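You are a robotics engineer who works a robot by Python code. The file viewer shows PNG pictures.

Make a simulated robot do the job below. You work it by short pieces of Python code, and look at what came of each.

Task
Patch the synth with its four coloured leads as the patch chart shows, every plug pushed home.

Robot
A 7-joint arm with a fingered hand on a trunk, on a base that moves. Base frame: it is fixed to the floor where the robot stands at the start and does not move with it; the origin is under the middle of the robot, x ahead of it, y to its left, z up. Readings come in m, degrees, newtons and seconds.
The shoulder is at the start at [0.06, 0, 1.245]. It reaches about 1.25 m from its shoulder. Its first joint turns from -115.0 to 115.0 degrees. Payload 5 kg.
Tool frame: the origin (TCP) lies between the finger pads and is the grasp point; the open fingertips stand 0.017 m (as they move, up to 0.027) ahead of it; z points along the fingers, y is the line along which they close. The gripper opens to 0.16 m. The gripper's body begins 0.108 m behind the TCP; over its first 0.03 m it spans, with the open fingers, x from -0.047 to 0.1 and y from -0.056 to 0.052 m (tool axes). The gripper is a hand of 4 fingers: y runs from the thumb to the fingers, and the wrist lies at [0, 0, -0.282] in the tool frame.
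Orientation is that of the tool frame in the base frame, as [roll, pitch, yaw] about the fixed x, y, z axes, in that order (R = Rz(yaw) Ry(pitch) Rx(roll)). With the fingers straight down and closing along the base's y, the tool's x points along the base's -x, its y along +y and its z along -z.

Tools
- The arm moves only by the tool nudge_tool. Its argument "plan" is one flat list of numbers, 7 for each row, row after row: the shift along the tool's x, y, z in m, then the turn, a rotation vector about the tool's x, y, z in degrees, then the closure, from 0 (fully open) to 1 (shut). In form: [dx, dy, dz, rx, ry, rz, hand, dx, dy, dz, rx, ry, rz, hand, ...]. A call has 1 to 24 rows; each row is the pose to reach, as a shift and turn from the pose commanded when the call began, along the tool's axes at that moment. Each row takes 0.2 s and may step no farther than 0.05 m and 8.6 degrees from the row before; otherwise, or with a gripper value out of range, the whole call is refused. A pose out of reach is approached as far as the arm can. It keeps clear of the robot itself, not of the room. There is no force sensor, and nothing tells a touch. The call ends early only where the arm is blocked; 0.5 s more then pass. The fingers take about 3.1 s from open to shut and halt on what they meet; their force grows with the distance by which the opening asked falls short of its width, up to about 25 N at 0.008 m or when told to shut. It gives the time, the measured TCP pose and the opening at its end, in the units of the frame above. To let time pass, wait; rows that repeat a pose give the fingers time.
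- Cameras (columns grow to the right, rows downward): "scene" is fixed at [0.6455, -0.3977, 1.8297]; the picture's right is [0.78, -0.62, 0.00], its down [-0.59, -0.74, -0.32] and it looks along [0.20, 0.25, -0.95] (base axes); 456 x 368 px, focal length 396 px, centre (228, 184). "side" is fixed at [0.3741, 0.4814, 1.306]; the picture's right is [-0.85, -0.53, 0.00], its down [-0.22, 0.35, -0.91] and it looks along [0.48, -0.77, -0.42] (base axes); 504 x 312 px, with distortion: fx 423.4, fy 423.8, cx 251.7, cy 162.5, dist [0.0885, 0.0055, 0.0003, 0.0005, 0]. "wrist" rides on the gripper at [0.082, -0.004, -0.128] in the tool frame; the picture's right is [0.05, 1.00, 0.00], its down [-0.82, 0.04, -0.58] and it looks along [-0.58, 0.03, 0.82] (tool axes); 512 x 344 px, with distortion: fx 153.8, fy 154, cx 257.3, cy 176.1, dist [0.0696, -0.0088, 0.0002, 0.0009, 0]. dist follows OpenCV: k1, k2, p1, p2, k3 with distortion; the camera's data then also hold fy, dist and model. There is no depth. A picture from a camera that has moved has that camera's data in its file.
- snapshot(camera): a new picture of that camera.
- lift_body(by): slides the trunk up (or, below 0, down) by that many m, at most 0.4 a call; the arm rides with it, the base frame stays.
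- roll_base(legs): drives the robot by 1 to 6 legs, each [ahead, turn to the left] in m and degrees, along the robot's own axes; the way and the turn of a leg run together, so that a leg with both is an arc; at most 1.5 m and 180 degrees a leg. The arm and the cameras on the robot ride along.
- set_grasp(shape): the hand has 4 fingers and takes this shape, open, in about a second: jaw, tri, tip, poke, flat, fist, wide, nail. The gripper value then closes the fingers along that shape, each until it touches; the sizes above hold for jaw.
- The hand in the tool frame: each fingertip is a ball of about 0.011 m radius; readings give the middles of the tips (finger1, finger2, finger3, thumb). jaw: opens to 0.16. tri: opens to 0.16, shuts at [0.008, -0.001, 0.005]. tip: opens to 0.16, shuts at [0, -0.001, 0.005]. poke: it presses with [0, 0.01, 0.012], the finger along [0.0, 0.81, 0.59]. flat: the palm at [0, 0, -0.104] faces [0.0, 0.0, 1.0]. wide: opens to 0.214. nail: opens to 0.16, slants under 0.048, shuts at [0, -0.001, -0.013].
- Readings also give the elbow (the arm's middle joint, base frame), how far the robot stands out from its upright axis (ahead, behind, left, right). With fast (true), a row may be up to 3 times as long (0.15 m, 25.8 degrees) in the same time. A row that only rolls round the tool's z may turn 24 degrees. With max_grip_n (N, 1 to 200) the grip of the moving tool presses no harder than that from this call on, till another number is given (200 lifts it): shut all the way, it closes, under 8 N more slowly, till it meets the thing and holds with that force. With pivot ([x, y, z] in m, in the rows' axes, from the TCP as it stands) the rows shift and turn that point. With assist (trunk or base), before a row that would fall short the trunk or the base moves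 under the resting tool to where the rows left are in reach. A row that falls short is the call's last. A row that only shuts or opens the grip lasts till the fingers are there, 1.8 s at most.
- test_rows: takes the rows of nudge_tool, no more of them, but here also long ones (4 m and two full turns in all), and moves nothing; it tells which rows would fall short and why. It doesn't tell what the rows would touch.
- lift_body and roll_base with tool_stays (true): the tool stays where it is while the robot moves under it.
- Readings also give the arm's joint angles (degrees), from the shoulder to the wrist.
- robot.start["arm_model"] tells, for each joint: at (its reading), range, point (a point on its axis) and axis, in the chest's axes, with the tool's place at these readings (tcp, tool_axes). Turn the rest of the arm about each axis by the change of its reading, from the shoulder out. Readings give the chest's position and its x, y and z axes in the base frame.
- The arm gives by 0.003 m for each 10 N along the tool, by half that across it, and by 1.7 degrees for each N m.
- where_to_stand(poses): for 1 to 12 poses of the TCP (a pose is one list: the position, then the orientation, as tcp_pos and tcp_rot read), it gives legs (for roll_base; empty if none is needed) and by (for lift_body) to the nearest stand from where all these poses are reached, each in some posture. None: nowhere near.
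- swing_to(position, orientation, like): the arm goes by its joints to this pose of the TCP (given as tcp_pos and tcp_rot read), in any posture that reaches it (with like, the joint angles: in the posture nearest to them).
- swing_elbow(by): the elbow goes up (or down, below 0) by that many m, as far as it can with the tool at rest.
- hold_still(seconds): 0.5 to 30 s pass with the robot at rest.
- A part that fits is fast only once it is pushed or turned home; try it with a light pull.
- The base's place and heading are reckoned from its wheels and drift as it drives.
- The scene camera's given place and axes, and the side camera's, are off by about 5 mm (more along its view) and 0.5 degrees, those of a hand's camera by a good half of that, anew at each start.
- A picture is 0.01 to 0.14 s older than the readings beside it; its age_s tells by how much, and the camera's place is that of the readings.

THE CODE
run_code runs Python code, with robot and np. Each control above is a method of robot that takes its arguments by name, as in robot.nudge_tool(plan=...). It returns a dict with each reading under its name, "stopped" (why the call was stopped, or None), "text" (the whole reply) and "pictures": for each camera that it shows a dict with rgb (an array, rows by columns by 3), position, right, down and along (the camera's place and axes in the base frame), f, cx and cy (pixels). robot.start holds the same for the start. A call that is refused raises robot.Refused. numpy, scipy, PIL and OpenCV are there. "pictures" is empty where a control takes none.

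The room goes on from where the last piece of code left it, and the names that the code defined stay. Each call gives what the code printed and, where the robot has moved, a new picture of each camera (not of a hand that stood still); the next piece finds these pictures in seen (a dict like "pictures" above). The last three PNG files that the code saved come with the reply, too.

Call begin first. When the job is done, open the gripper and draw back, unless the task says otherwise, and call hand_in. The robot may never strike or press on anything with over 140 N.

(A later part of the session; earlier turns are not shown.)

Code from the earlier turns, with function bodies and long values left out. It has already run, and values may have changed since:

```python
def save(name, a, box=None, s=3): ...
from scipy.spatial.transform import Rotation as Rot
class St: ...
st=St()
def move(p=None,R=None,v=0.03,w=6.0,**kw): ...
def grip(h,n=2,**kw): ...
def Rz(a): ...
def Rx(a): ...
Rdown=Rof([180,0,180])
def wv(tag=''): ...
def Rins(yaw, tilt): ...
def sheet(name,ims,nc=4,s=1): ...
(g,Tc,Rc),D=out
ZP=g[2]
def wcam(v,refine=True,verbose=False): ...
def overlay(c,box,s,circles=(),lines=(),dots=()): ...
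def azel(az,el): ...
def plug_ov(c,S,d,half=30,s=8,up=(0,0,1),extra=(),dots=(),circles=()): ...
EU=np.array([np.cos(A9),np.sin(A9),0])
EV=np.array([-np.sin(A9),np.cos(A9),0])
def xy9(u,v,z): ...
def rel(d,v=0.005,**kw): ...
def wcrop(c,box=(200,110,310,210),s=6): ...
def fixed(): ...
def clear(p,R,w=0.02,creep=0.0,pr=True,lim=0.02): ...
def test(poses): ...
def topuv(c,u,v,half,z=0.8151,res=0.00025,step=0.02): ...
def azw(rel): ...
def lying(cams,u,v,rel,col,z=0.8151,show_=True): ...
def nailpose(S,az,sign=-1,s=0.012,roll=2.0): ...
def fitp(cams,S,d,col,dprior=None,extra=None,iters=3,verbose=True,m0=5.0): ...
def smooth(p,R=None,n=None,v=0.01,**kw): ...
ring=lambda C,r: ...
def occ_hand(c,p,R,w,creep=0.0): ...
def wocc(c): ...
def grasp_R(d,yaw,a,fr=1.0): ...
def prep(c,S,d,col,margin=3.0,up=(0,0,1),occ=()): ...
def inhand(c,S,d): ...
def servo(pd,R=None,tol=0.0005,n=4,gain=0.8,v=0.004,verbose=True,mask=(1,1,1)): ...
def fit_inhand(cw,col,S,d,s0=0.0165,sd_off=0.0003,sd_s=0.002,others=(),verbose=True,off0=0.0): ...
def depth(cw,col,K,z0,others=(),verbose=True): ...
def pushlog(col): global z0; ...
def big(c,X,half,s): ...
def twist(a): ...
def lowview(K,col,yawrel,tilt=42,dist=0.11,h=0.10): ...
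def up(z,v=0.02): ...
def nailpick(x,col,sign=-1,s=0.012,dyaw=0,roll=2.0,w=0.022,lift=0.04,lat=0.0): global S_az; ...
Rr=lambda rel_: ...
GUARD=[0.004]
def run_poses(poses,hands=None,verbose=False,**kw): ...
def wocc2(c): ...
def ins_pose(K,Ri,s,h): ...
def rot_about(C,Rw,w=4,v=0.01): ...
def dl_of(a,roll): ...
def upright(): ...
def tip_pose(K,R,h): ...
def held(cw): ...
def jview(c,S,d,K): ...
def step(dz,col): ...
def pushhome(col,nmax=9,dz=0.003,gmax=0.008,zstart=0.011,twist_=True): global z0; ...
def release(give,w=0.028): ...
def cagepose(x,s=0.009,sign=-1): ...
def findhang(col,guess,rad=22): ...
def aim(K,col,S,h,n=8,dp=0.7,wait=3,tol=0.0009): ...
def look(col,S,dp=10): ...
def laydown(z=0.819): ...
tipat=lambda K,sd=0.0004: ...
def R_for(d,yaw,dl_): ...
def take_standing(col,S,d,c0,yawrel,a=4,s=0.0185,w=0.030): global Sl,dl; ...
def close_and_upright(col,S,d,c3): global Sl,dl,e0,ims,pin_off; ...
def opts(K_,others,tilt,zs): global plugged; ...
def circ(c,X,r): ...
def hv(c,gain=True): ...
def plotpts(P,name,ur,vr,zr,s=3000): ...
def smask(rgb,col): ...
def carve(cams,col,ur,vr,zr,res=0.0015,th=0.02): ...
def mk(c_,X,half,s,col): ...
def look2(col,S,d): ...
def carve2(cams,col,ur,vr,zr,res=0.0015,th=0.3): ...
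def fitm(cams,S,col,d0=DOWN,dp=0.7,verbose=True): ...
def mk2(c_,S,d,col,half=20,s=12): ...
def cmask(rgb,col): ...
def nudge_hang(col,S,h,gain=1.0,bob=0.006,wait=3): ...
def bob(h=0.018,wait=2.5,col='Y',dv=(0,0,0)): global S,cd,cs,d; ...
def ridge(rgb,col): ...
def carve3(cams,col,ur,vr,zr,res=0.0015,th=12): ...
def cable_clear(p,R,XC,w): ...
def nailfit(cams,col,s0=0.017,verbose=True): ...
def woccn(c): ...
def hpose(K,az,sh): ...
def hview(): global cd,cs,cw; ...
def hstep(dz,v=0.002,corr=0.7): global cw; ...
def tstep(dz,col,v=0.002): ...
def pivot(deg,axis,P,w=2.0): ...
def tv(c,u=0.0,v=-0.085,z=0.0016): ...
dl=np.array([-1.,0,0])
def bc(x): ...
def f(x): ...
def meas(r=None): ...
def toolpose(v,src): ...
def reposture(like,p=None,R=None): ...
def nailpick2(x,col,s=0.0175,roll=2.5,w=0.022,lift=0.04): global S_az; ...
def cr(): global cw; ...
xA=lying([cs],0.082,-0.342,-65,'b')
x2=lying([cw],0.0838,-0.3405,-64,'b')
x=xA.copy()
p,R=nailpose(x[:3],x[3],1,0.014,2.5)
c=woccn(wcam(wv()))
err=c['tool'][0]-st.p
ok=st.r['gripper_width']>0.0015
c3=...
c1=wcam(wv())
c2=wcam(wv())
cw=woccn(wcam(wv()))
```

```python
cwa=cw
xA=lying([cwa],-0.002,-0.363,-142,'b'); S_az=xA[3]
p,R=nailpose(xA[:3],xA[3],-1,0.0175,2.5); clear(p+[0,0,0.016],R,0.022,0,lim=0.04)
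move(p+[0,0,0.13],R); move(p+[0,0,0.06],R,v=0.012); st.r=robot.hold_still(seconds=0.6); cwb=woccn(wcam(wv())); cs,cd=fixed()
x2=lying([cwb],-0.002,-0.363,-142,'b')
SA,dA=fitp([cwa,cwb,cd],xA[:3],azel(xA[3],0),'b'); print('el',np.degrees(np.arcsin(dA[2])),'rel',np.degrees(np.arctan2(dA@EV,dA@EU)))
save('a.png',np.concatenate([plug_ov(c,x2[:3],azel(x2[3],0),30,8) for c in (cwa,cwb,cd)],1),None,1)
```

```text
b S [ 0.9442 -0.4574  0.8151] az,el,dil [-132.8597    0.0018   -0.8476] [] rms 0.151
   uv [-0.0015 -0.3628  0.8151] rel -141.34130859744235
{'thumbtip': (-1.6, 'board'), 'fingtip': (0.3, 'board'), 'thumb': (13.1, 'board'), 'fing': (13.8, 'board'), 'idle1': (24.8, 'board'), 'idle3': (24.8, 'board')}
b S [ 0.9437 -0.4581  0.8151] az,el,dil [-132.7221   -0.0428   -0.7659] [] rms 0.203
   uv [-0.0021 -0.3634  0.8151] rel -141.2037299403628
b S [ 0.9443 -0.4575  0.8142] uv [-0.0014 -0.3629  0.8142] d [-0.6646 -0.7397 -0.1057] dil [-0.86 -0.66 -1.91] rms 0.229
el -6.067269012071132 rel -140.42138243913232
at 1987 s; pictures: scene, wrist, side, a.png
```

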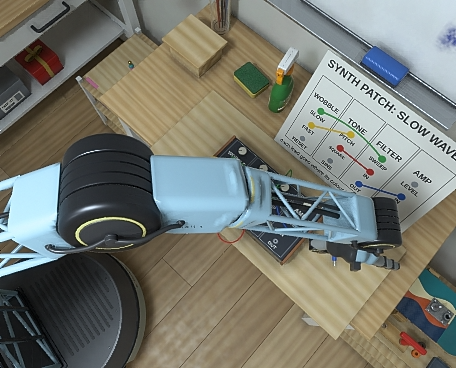

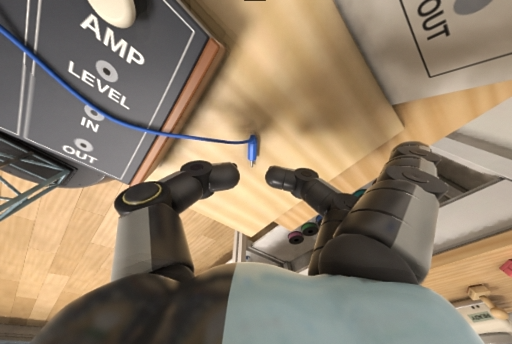

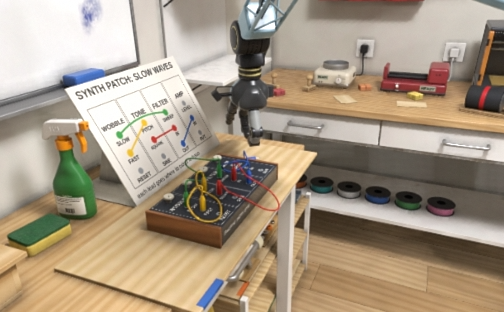

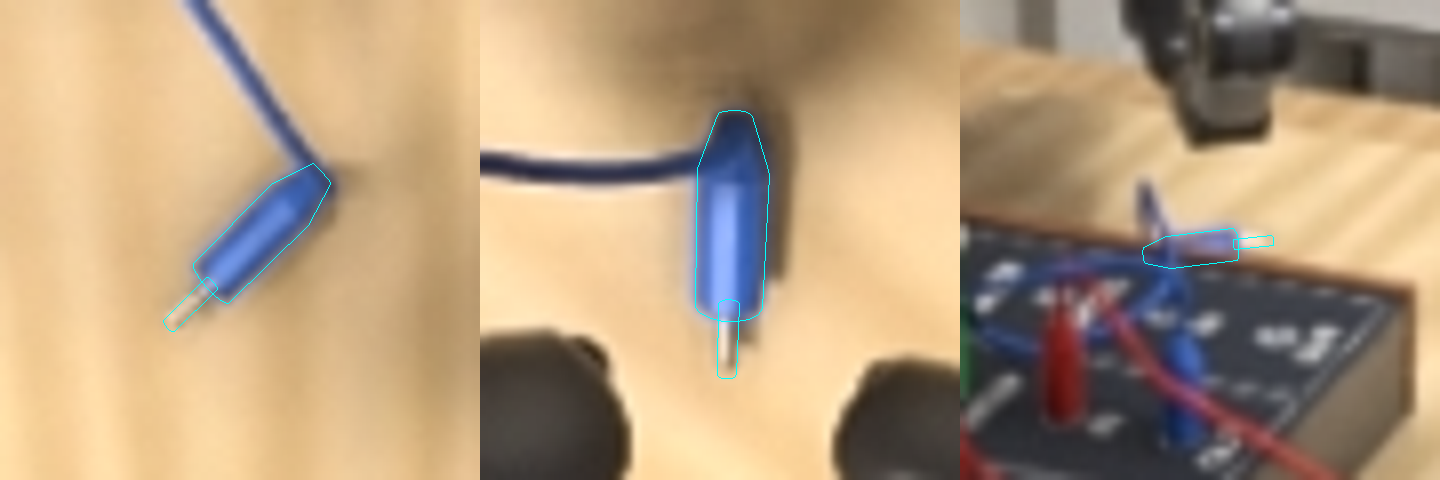

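```python
x=x2.copy(); cw=nailpick2(x,'b',s=0.017)
```

```text
err [ 0.5536 -0.9954  0.0082] n 2
b S [ 0.9437 -0.4577  0.8151] az,el,dil [-132.5279   -0.0436   -0.8522] [] rms 0.187
   uv [-0.002  -0.363   0.8151] rel -141.00953684311224
down [-0.6382  0.0107  0.1125]
0.0054 [[0.0303, 0.1107, -0.004], [0.0, 0.0107, -0.0122], [-0.0292, 0.1127, -0.0036], [-0.0001, -0.0162, -0.0138]]
0.0048 [[0.0298, 0.0997, 0.0017], [0.0004, 0.0114, -0.0122], [-0.0302, 0.1031, 0.0007], [-0.0001, -0.0162, -0.0138]]
at 1997 s; pictures: scene, wrist, side, a.png
```

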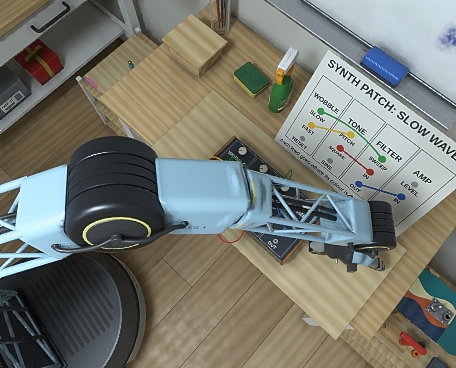

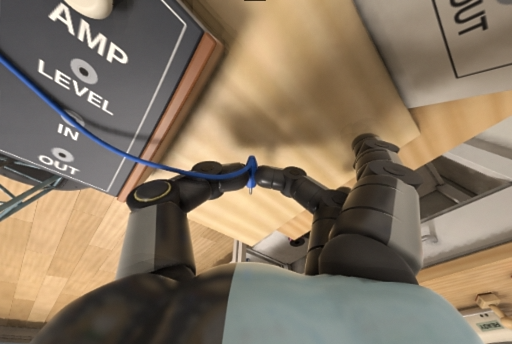

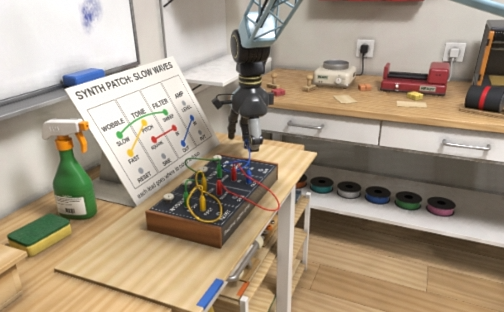

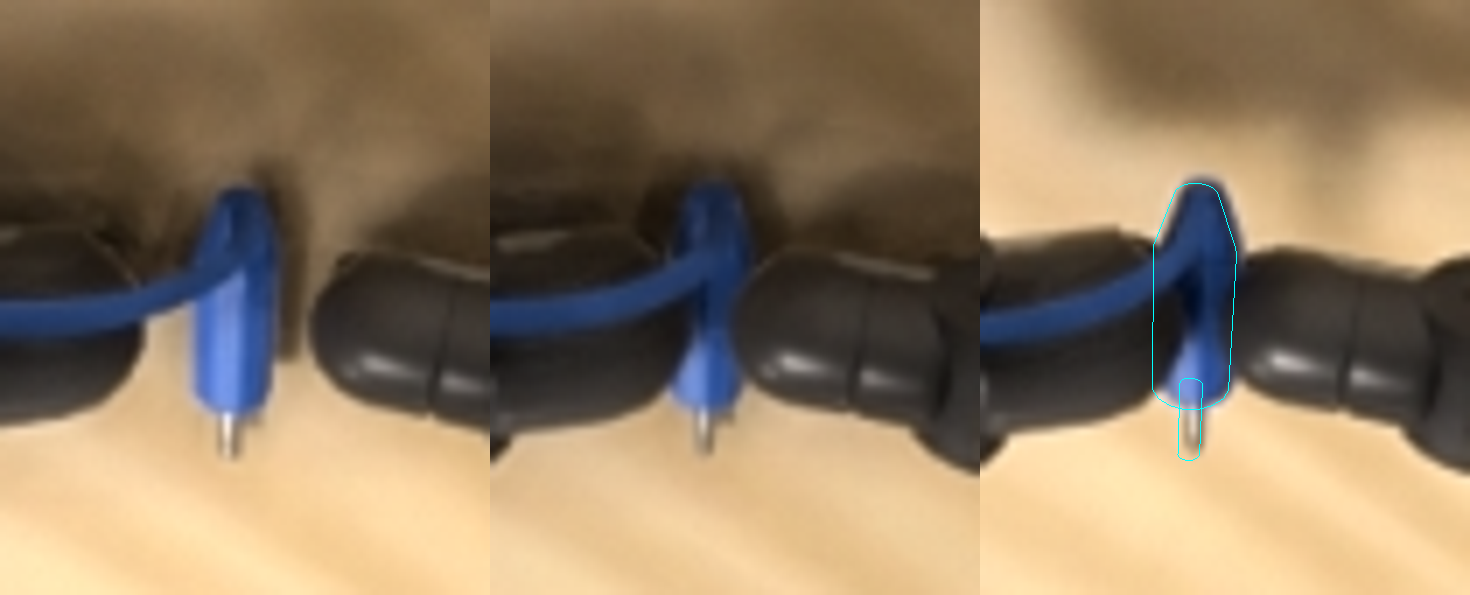

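```python
K=(3,1); AZ=35
ph,Rh=hpose(K,AZ,0.014)
p1=xy9(-0.04,-0.31,0.93); p2=xy9(-0.06,-0.27,0.94)
path=[(np.r_[st.p[:2],0.90],st.R),(p1,Rr(AZ-180)),(p1,Rins(g[3]+AZ+180,-30)),(p2,Rins(g[3]+AZ+180,-60)),(p2,Rh),(ph+[0,0,0.05],Rh),(ph-[0,0,0.009],Rh)]
t_=test(path); print(t_)
for pp,RR in path: clear(pp,RR,0.008,1.0,lim=0.03)
if t_.startswith('every'):
    for pp,RR in path[:5]:
        ok=move(pp,RR,v=0.012,w=4); print(ok,st.r['joint angles'])
        if ok is False: break
    st.r=robot.hold_still(seconds=0.5); im=hview(); S,d=held(cw); save('a.png',np.concatenate([im,plug_ov(cd,S,d,40,8)],1),None,1)
```

```text
every row is in reach
fingertips at the last pose, as now bent (base frame): [[0.964, -0.393, 0.907], [0.893, -0.339, 0.877], [0.966, -0.396, 0.847], [0.872, -0.32, 0.877]]
{}
{}
{}
{}
{}
{}
{'thumbtip': (10.2, 'synth'), 'fingtip': (12.2, 'synth'), 'thumb': (6.5, 'synth'), 'fing': (8.2, 'synth'), 'idle3': (16.5, 'synth'), 'body': (0.3, 'board')}
True [22.2, 66.5, -16.2, 58.3, 17.5, 54.8, 4.4]
True [20.4, 58.2, -16.7, 72.3, 17.9, 52.2, 5.9]
True [41.9, 57.1, 3.9, 78.2, 37.1, 47.5, -19.8]
True [61.9, 63.6, 23.4, 85.7, 53.0, 52.0, -44.6]
True [70.5, 81.0, 33.7, 77.2, 58.4, 69.2, -55.1]
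n 3 tip-jack [-26.4 -48.2  52.9] lean [-0.1 -0.3] err [ 0.1 -0.6 -1.2] 0.0048
at 2007 s; pictures: scene, wrist, side, a.png
```

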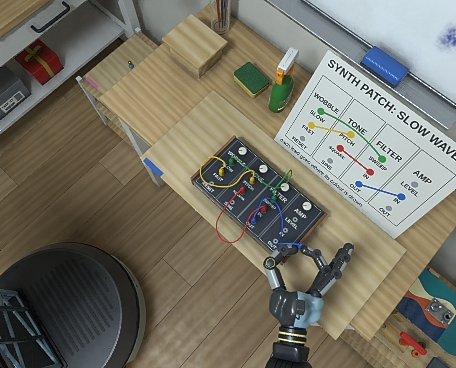

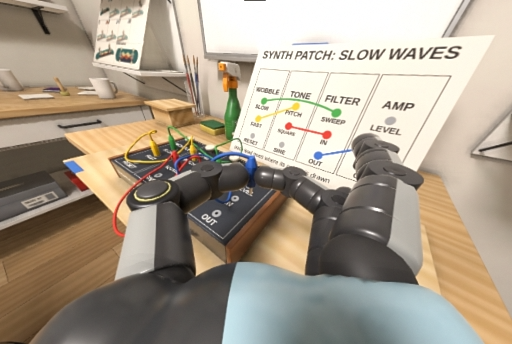

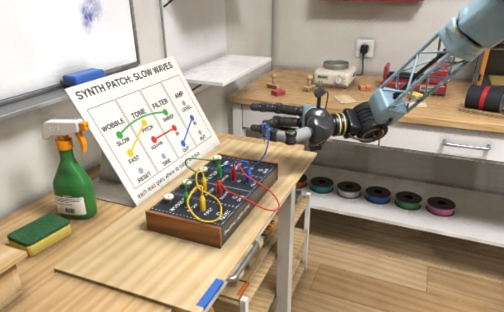

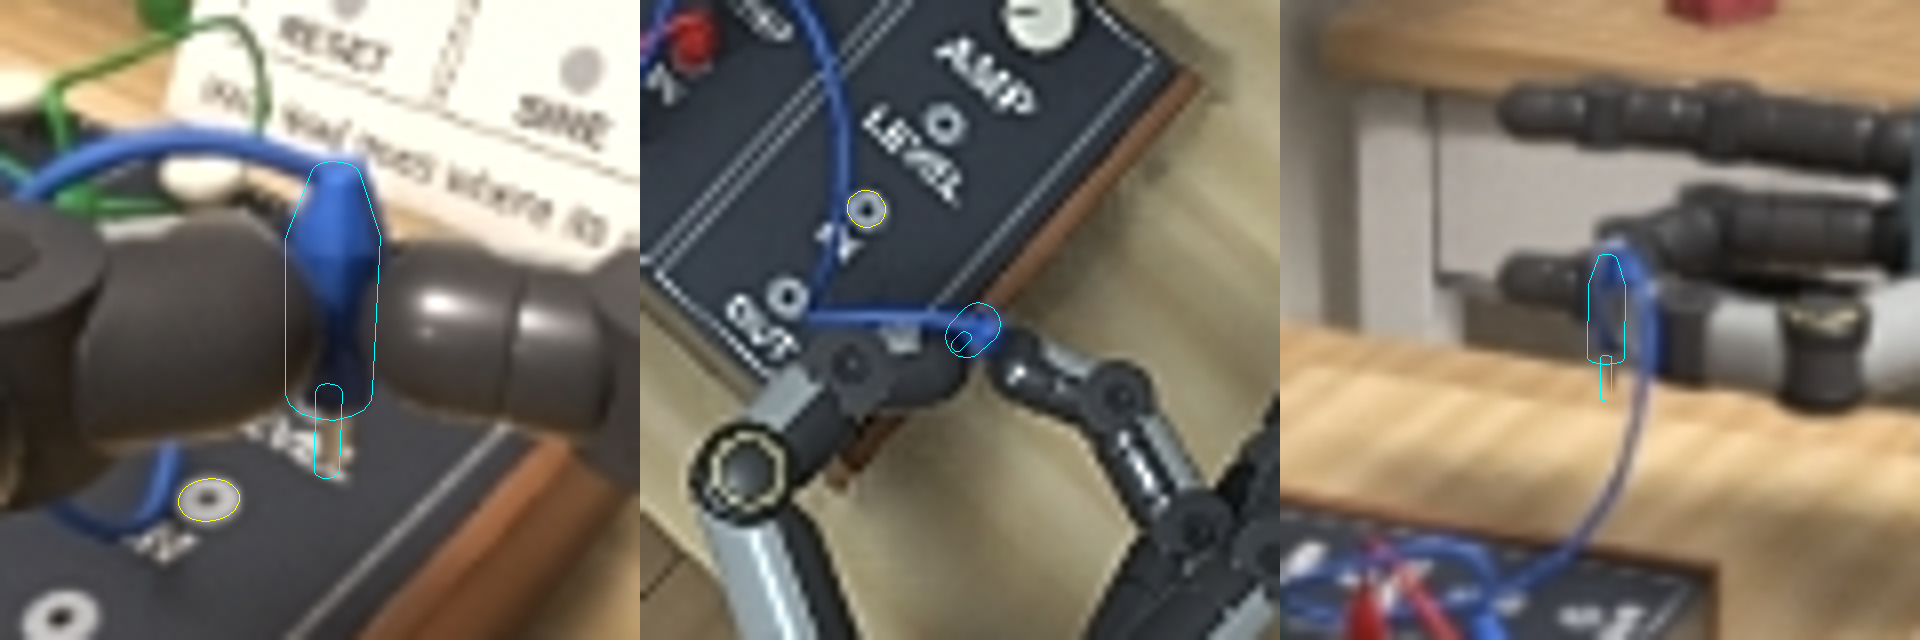

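```python
move(ph+[0,0,0.045],Rh,v=0.008); st.r=robot.hold_still(seconds=0.5)
def hv3():
    im=hview(); S,d=held(cw); return np.concatenate([im,plug_ov(cd,S,d,40,8)],1)
a=hv3()
GUARD[0]=None
move(ph+[0,0,0.018],Rh,v=0.005); st.r=robot.hold_still(seconds=0.5)
b=hv3(); save('a.png',np.concatenate([a,b],0),None,0.9)
```

```text
n 3 tip-jack [ 0.1 -0.1 44.7] lean [ 0.  -0.2] err [ 0.1 -0.2 -0.3] 0.0048
n 3 tip-jack [ 0.3  0.2 17. ] lean [ 0.  -0.2] err [ 0.3  0.1 -1. ] 0.0048
at 2012 s; pictures: scene, wrist, side, a.png
```

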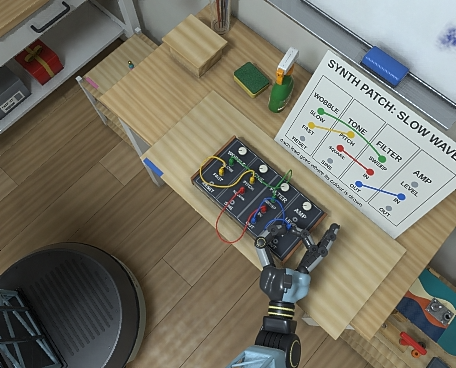

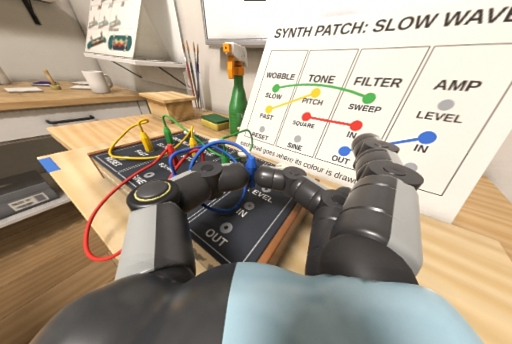

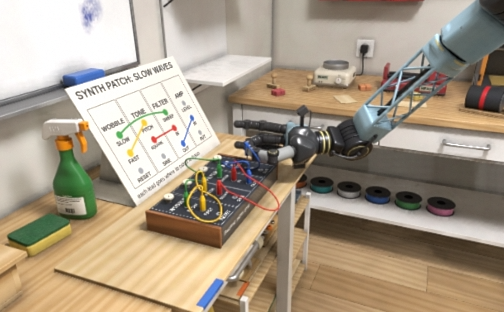

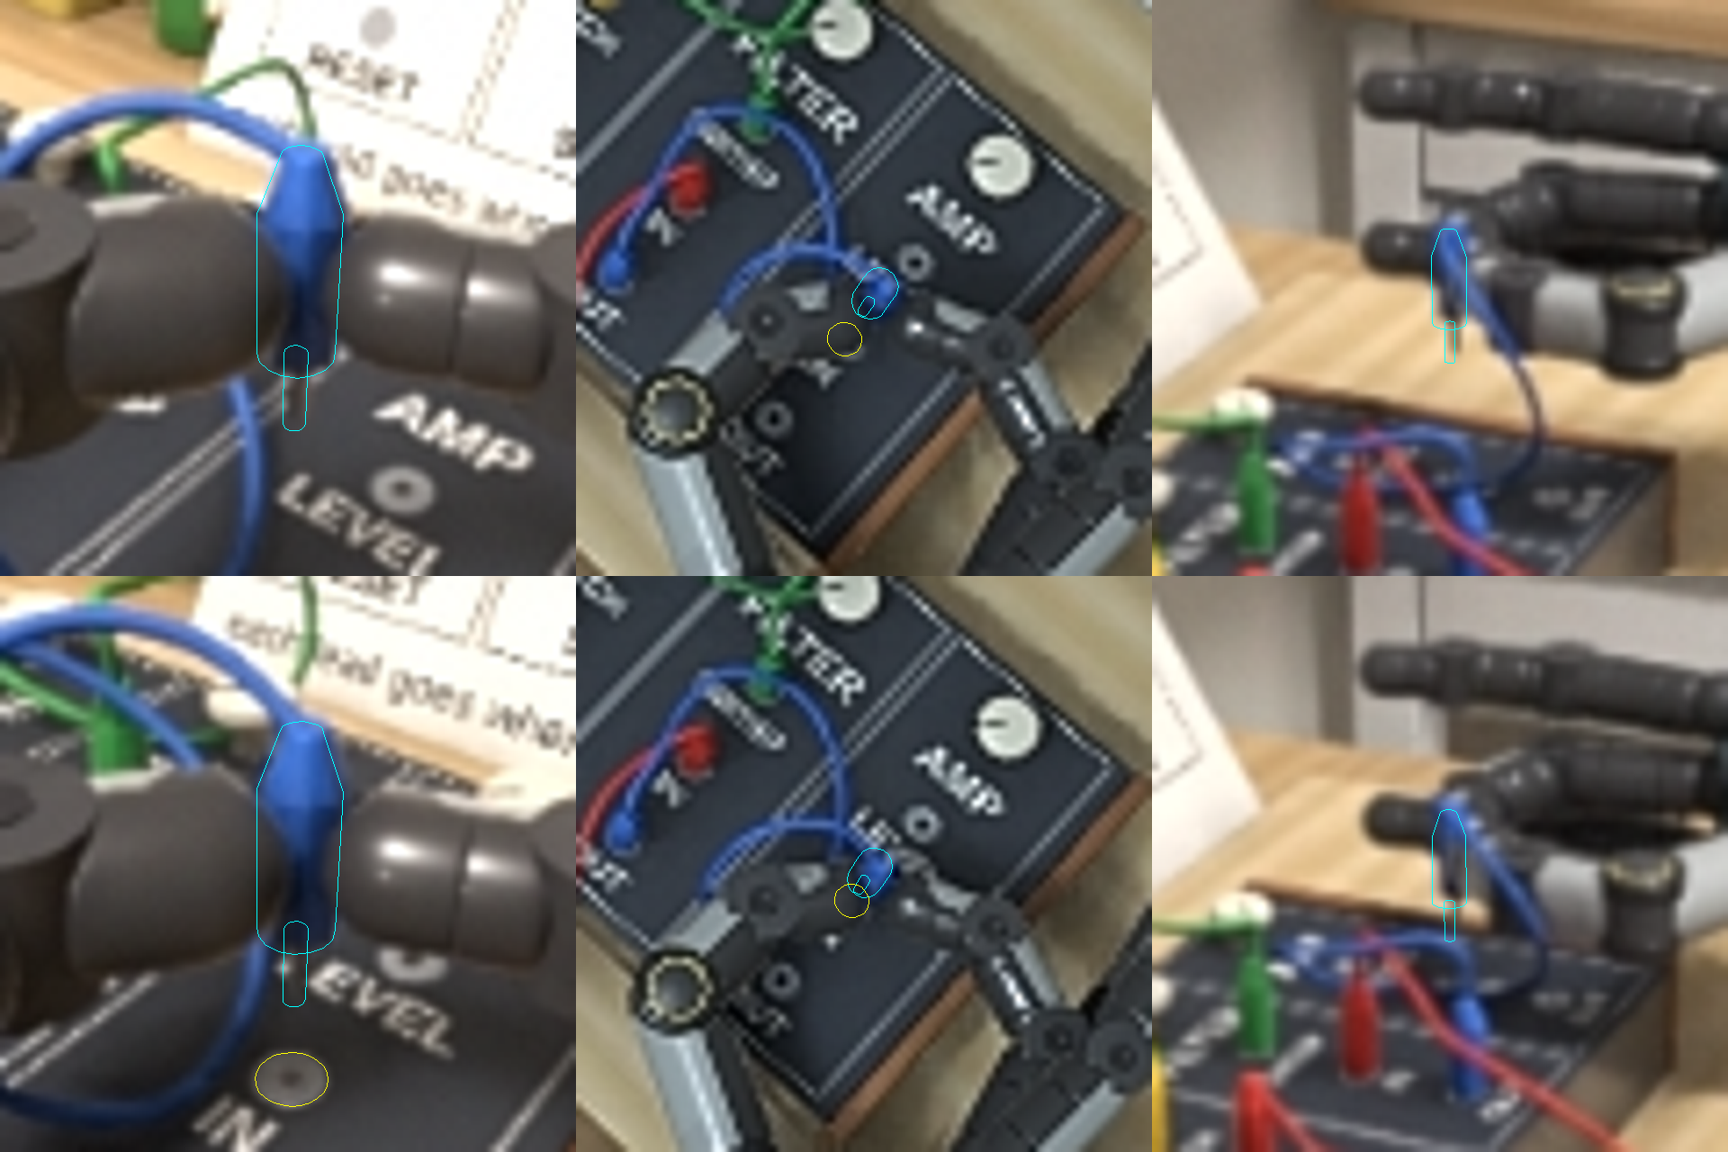

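```python
hoff=0; e0=cw['tool'][0]-st.p; ims=[]
hstep(0.009,v=0.003,corr=0.8); grip(1.0,2,max_grip_n=18); hstep(0.005,corr=0.7); hstep(0.002,corr=0.7)
sheet('a.png',ims,3,1)
cs,cd=fixed(); S,d=held(cw); save('b.png',np.concatenate([plug_ov(c,S,d,20,14) for c in (cs,cd)],1),None,1)
```

```text
n 1 rigid tip [ 0.1 -0.5  8.8] give [ 0.1 -0.6  0.8] 0.0048 [-0.0302, 0.1031, 0.0007]
n 1 rigid tip [0.  0.2 3.8] give [ 0.1 -0.2  0.8] 0.0018 [-0.0298, 0.0945, 0.0046]
n 1 rigid tip [0.5 0.3 1. ] give [ 0.6  0.1 -0. ] 0.0018 [-0.0298, 0.0945, 0.0046]
at 2017 s; pictures: scene, wrist, side, a.png, b.png
```

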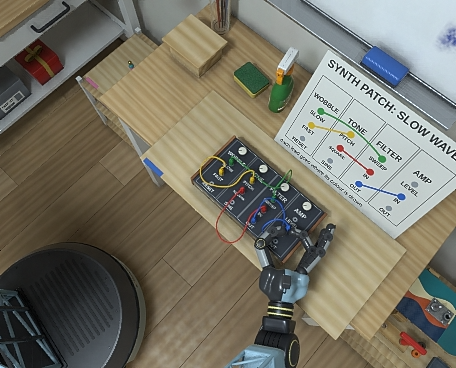

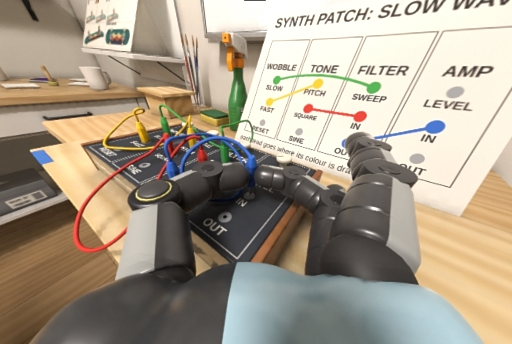

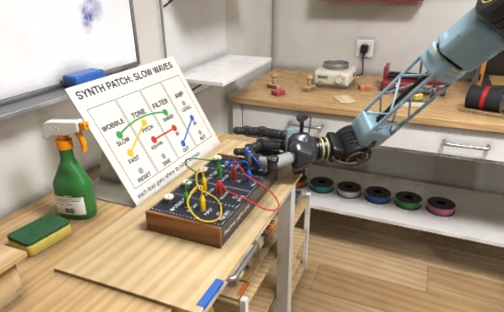

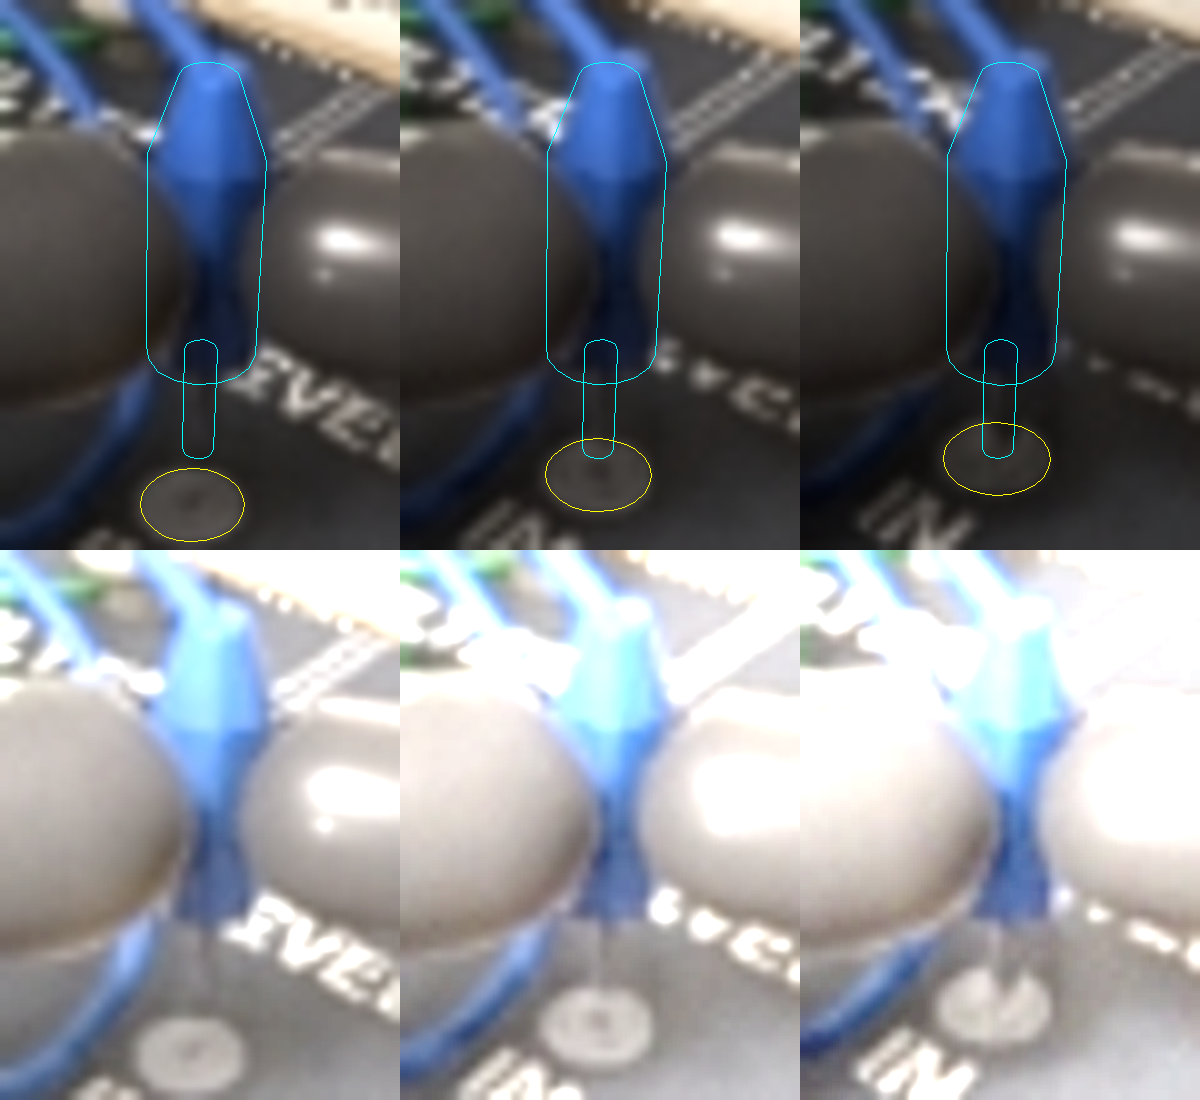

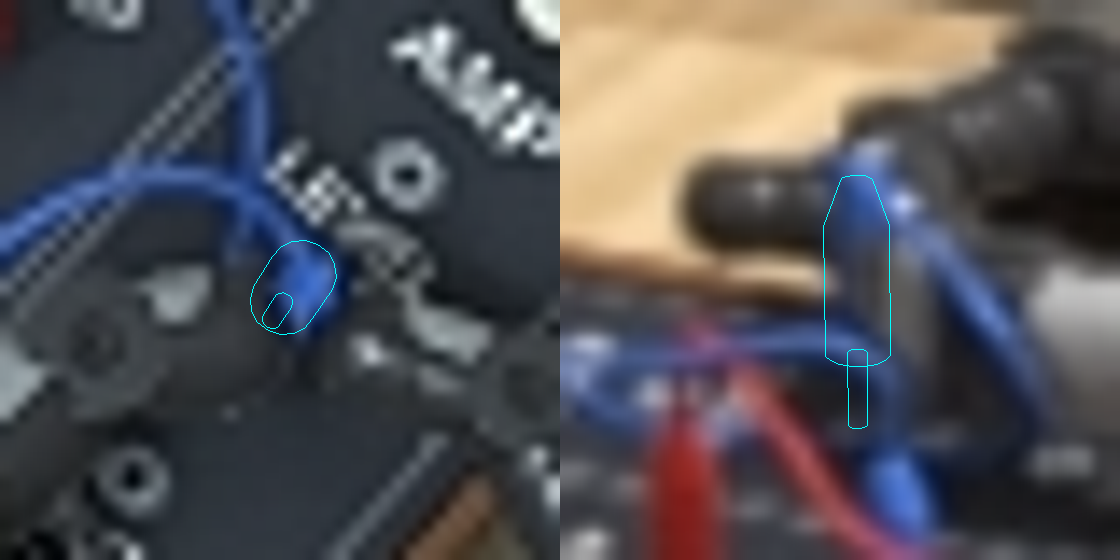

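```python
Sl=np.array([-0.0165,-0.0016,-0.0035]); ims=[]
hstep(0.0,corr=1.0); e0=cw['tool'][0]-st.p
hstep(0.002,corr=0.0); hstep(0.002,corr=0.0)
sheet('a.png',ims,3,1)
```

```text
n 1 rigid tip [-0.2  0.3  1.7] give [ 0.3  0.2 -0.3] 0.0018 [-0.0298, 0.0945, 0.0046]
n 1 rigid tip [-0.8 -0.5  0.6] give [-0.5 -0.8  0.9] 0.0018 [-0.0298, 0.0945, 0.0046]
n 1 rigid tip [-0.9 -1.4 -1. ] give [-0.4 -1.7  1.3] 0.0018 [-0.0298, 0.0945, 0.0046]
at 2020 s; pictures: scene, wrist, side, a.png
```

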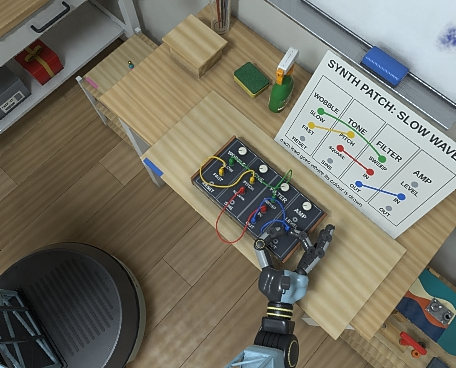

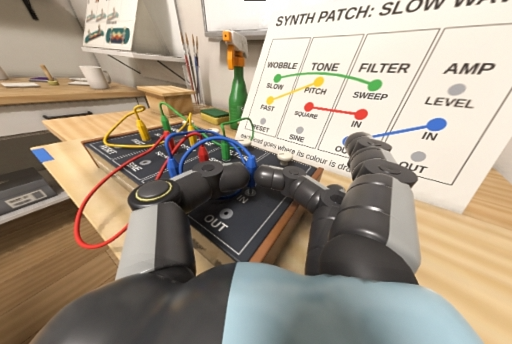

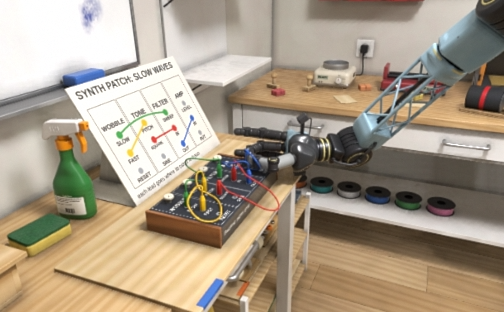

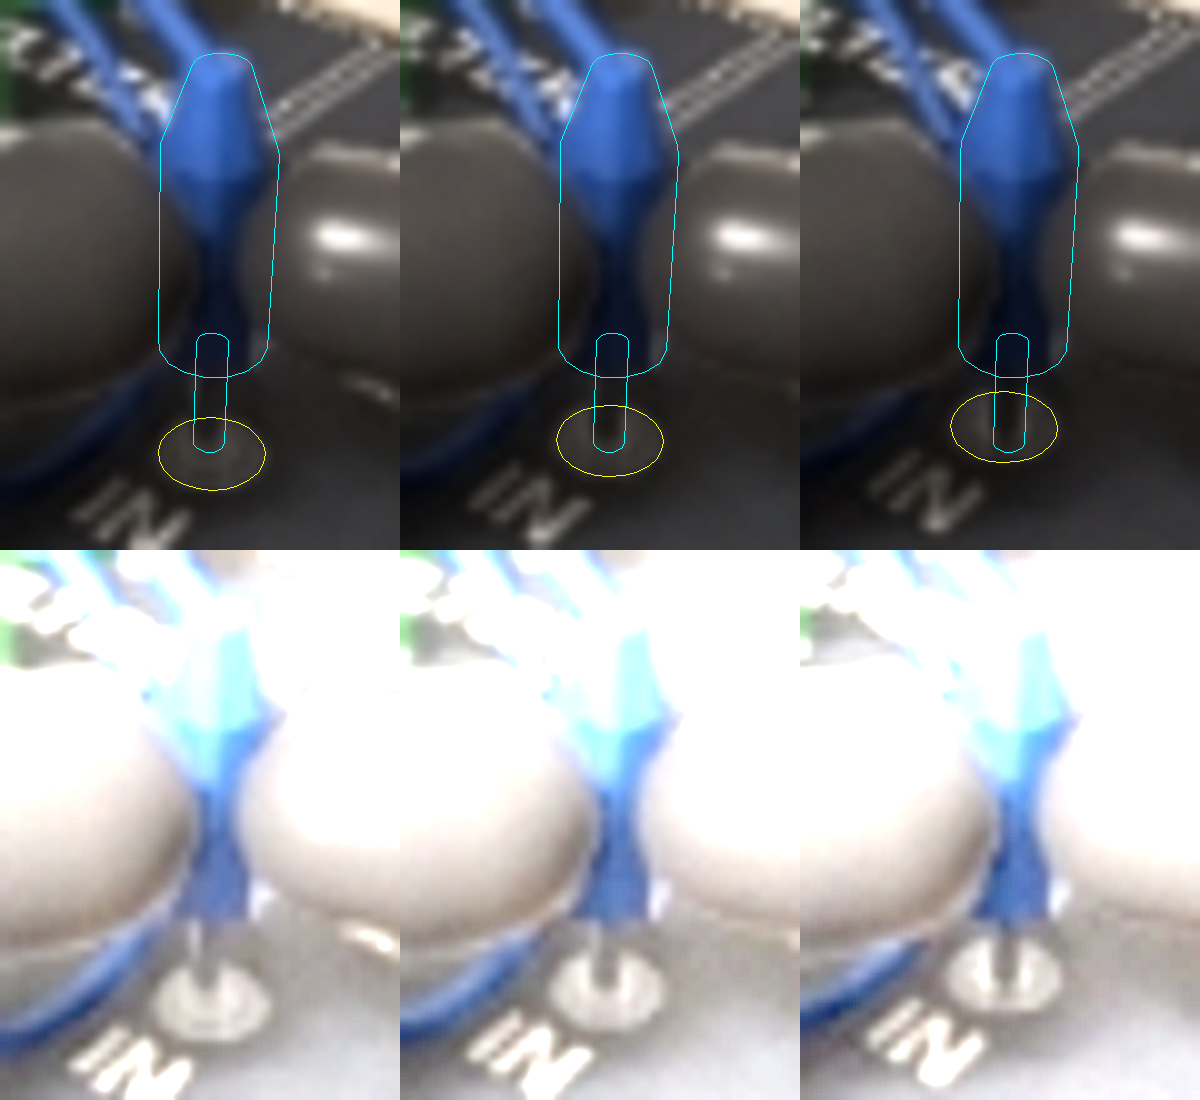

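```python
ims=[]
hstep(0.002,corr=0.0); hstep(0.002,corr=0.0)
sheet('a.png',ims,2,1); clear(*cw['tool'],0.008,1.0)
```

```text
n 1 rigid tip [-0.3  0.  -2.3] give [-0.1 -0.3  2. ] 0.0019 [-0.0298, 0.0945, 0.0046]
n 1 rigid tip [-0.4 -0.7 -4.4] give [-0.  -1.   1.9] 0.001 [-0.0298, 0.0945, 0.0046]
{'thumbtip': (13.8, 'synth'), 'fingtip': (15.8, 'synth'), 'thumb': (10.1, 'synth'), 'fing': (11.7, 'synth'), 'idle3': (16.1, 'synth'), 'body': (3.5, 'board')}
at 2023 s; pictures: scene, wrist, side, a.png
```

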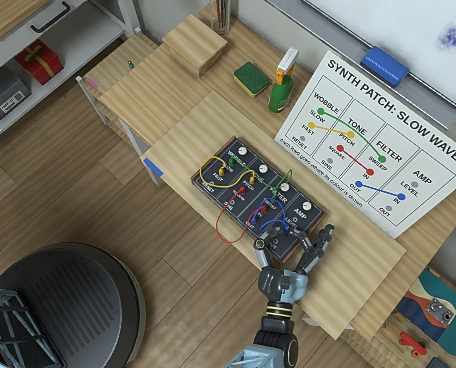

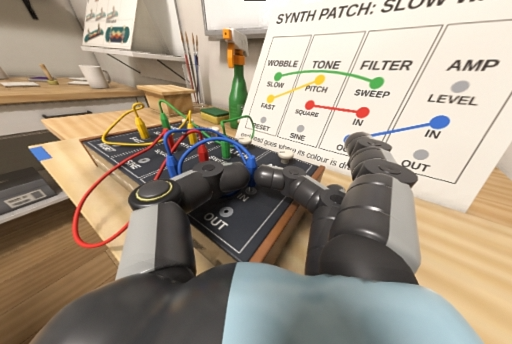

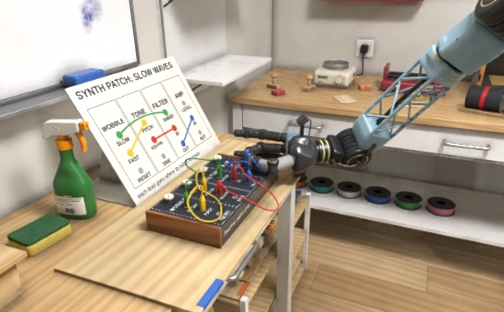

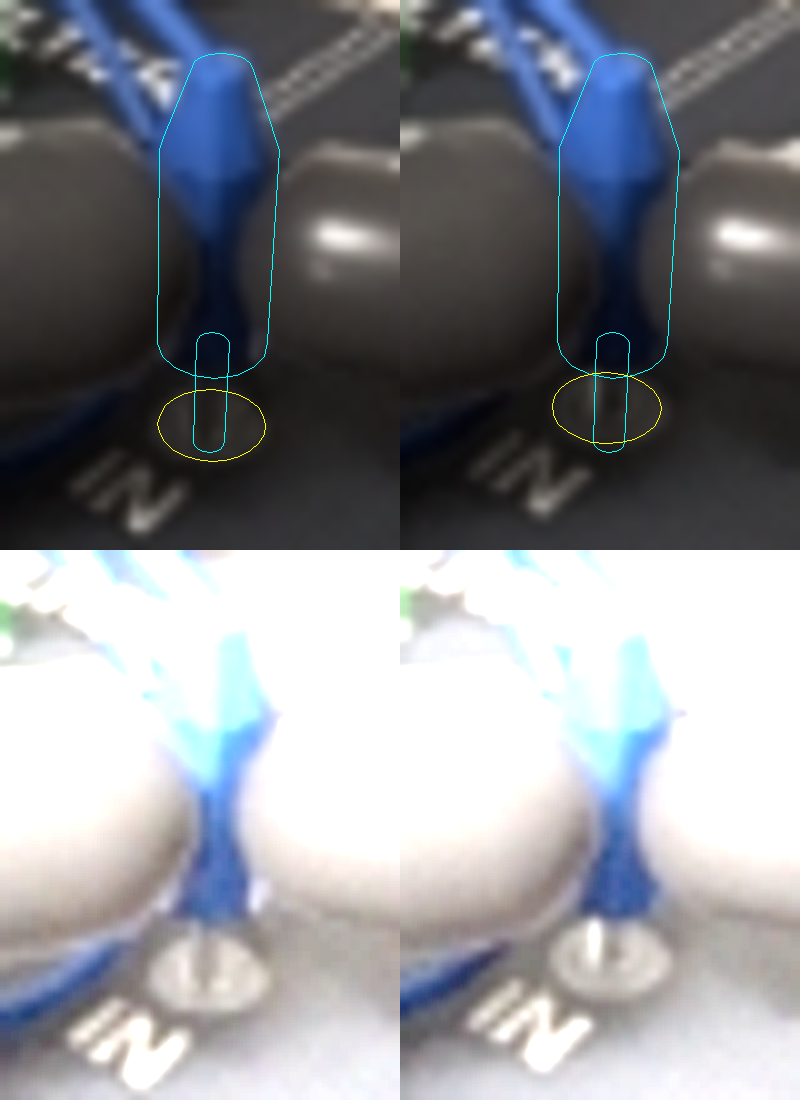

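```python
ax=-st.R[:,1]; Q=Rot.from_rotvec(np.radians(1.0)*ax).as_matrix(); print('wrist dz',(Q@(-0.15*st.R[:,2]))[2]*1000)
Pv=st.p+st.R@(Sl+0.008*dl)
ims=[]
pivot(1.0,ax,Pv,w=0.5)
hstep(0.0015,corr=0.0); hstep(0.0015,corr=0.0)
sheet('a.png',ims,2,1); clear(*cw['tool'],0.008,1.0)
```

```text
wrist dz 2.6178609655925875
n 1 rigid tip [ 0.   0.3 -5.5] give [0.2 0.2 2.3] 0.001 [-0.0298, 0.0945, 0.0046]
n 1 rigid tip [-0.4 -1.  -7.2] give [-0.  -1.2  2.1] 0.001 [-0.0298, 0.0945, 0.0046]
{'thumbtip': (10.9, 'synth'), 'fingtip': (12.8, 'synth'), 'thumb': (7.9, 'synth'), 'fing': (9.2, 'synth'), 'idle3': (16.4, 'synth'), 'body': (2.7, 'board')}
at 2026 s; pictures: scene, wrist, side, a.png
```

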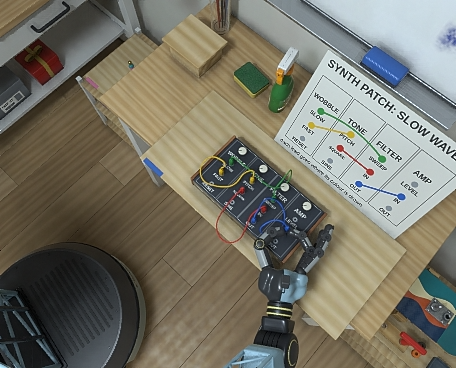

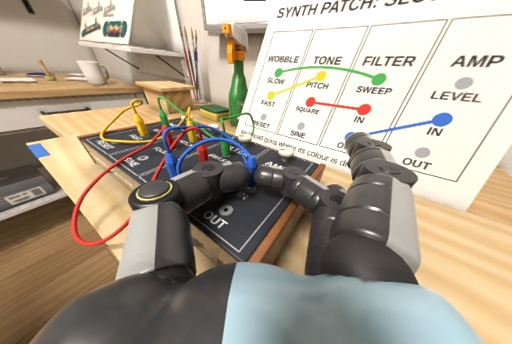

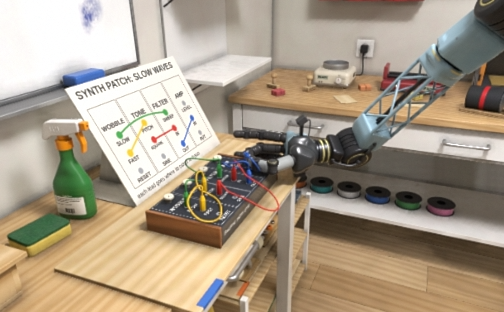

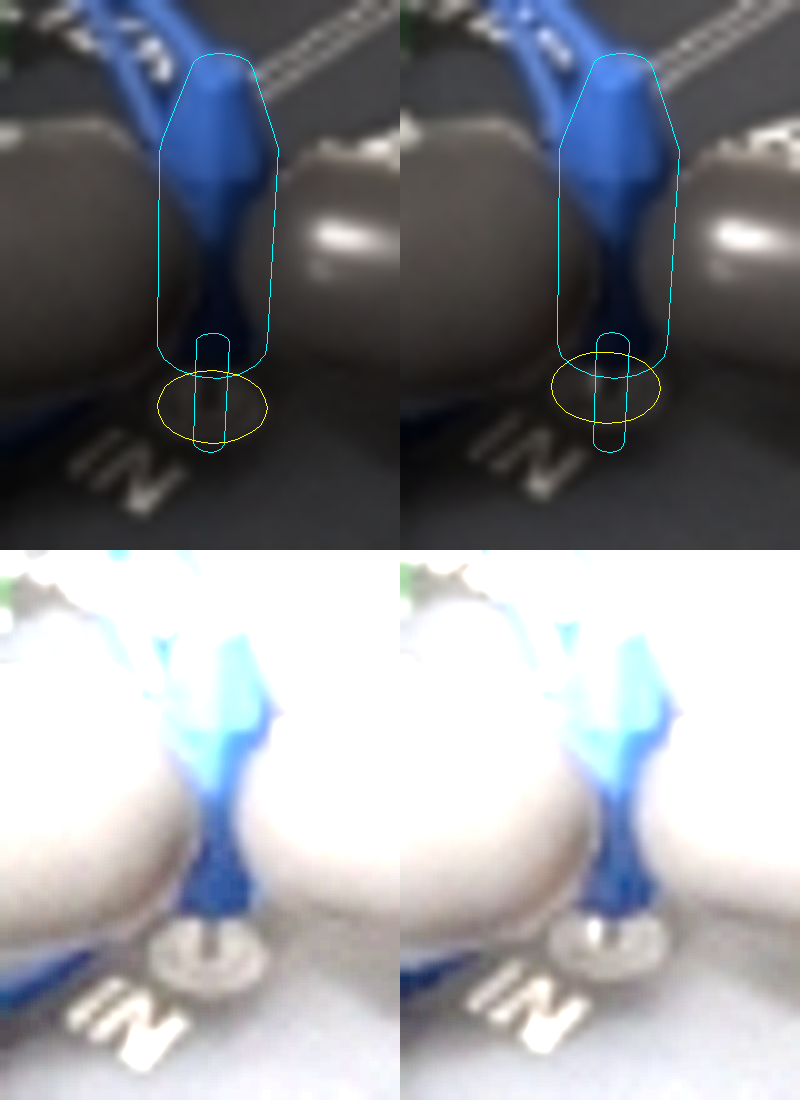

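```python
rel([0,0,0.0015],0.003); grip(1-0.020/0.16,2,max_grip_n=200); print(st.r['gripper_width'])
a=wcam(wv()); bk=-st.R[:,2]*[1,1,0]
rel([0,0,0.003],0.003); rel(0.02*bk+[0,0,0.002],0.004); b=wcam(wv())
rel(0.03*bk+[0,0,0.01],0.006); c=wcam(wv()); cs,cd=fixed()
S,d=depth(b,'b',K,0.007); print((S[2]-ZP)*1000)
sheet('a.png',[np.clip(overlay(cc,(160,110,310,240),4)*1.4,0,255).astype(np.uint8) for cc in (a,b,c)],3,1)
save('b.png',topuv(cs,-0.04,-0.20,0.09,z=ZP+0.002,res=0.0002),None,1)
```

```text
0.02
9.472259438564334
at 2031 s; pictures: scene, wrist, side, a.png, b.png
```

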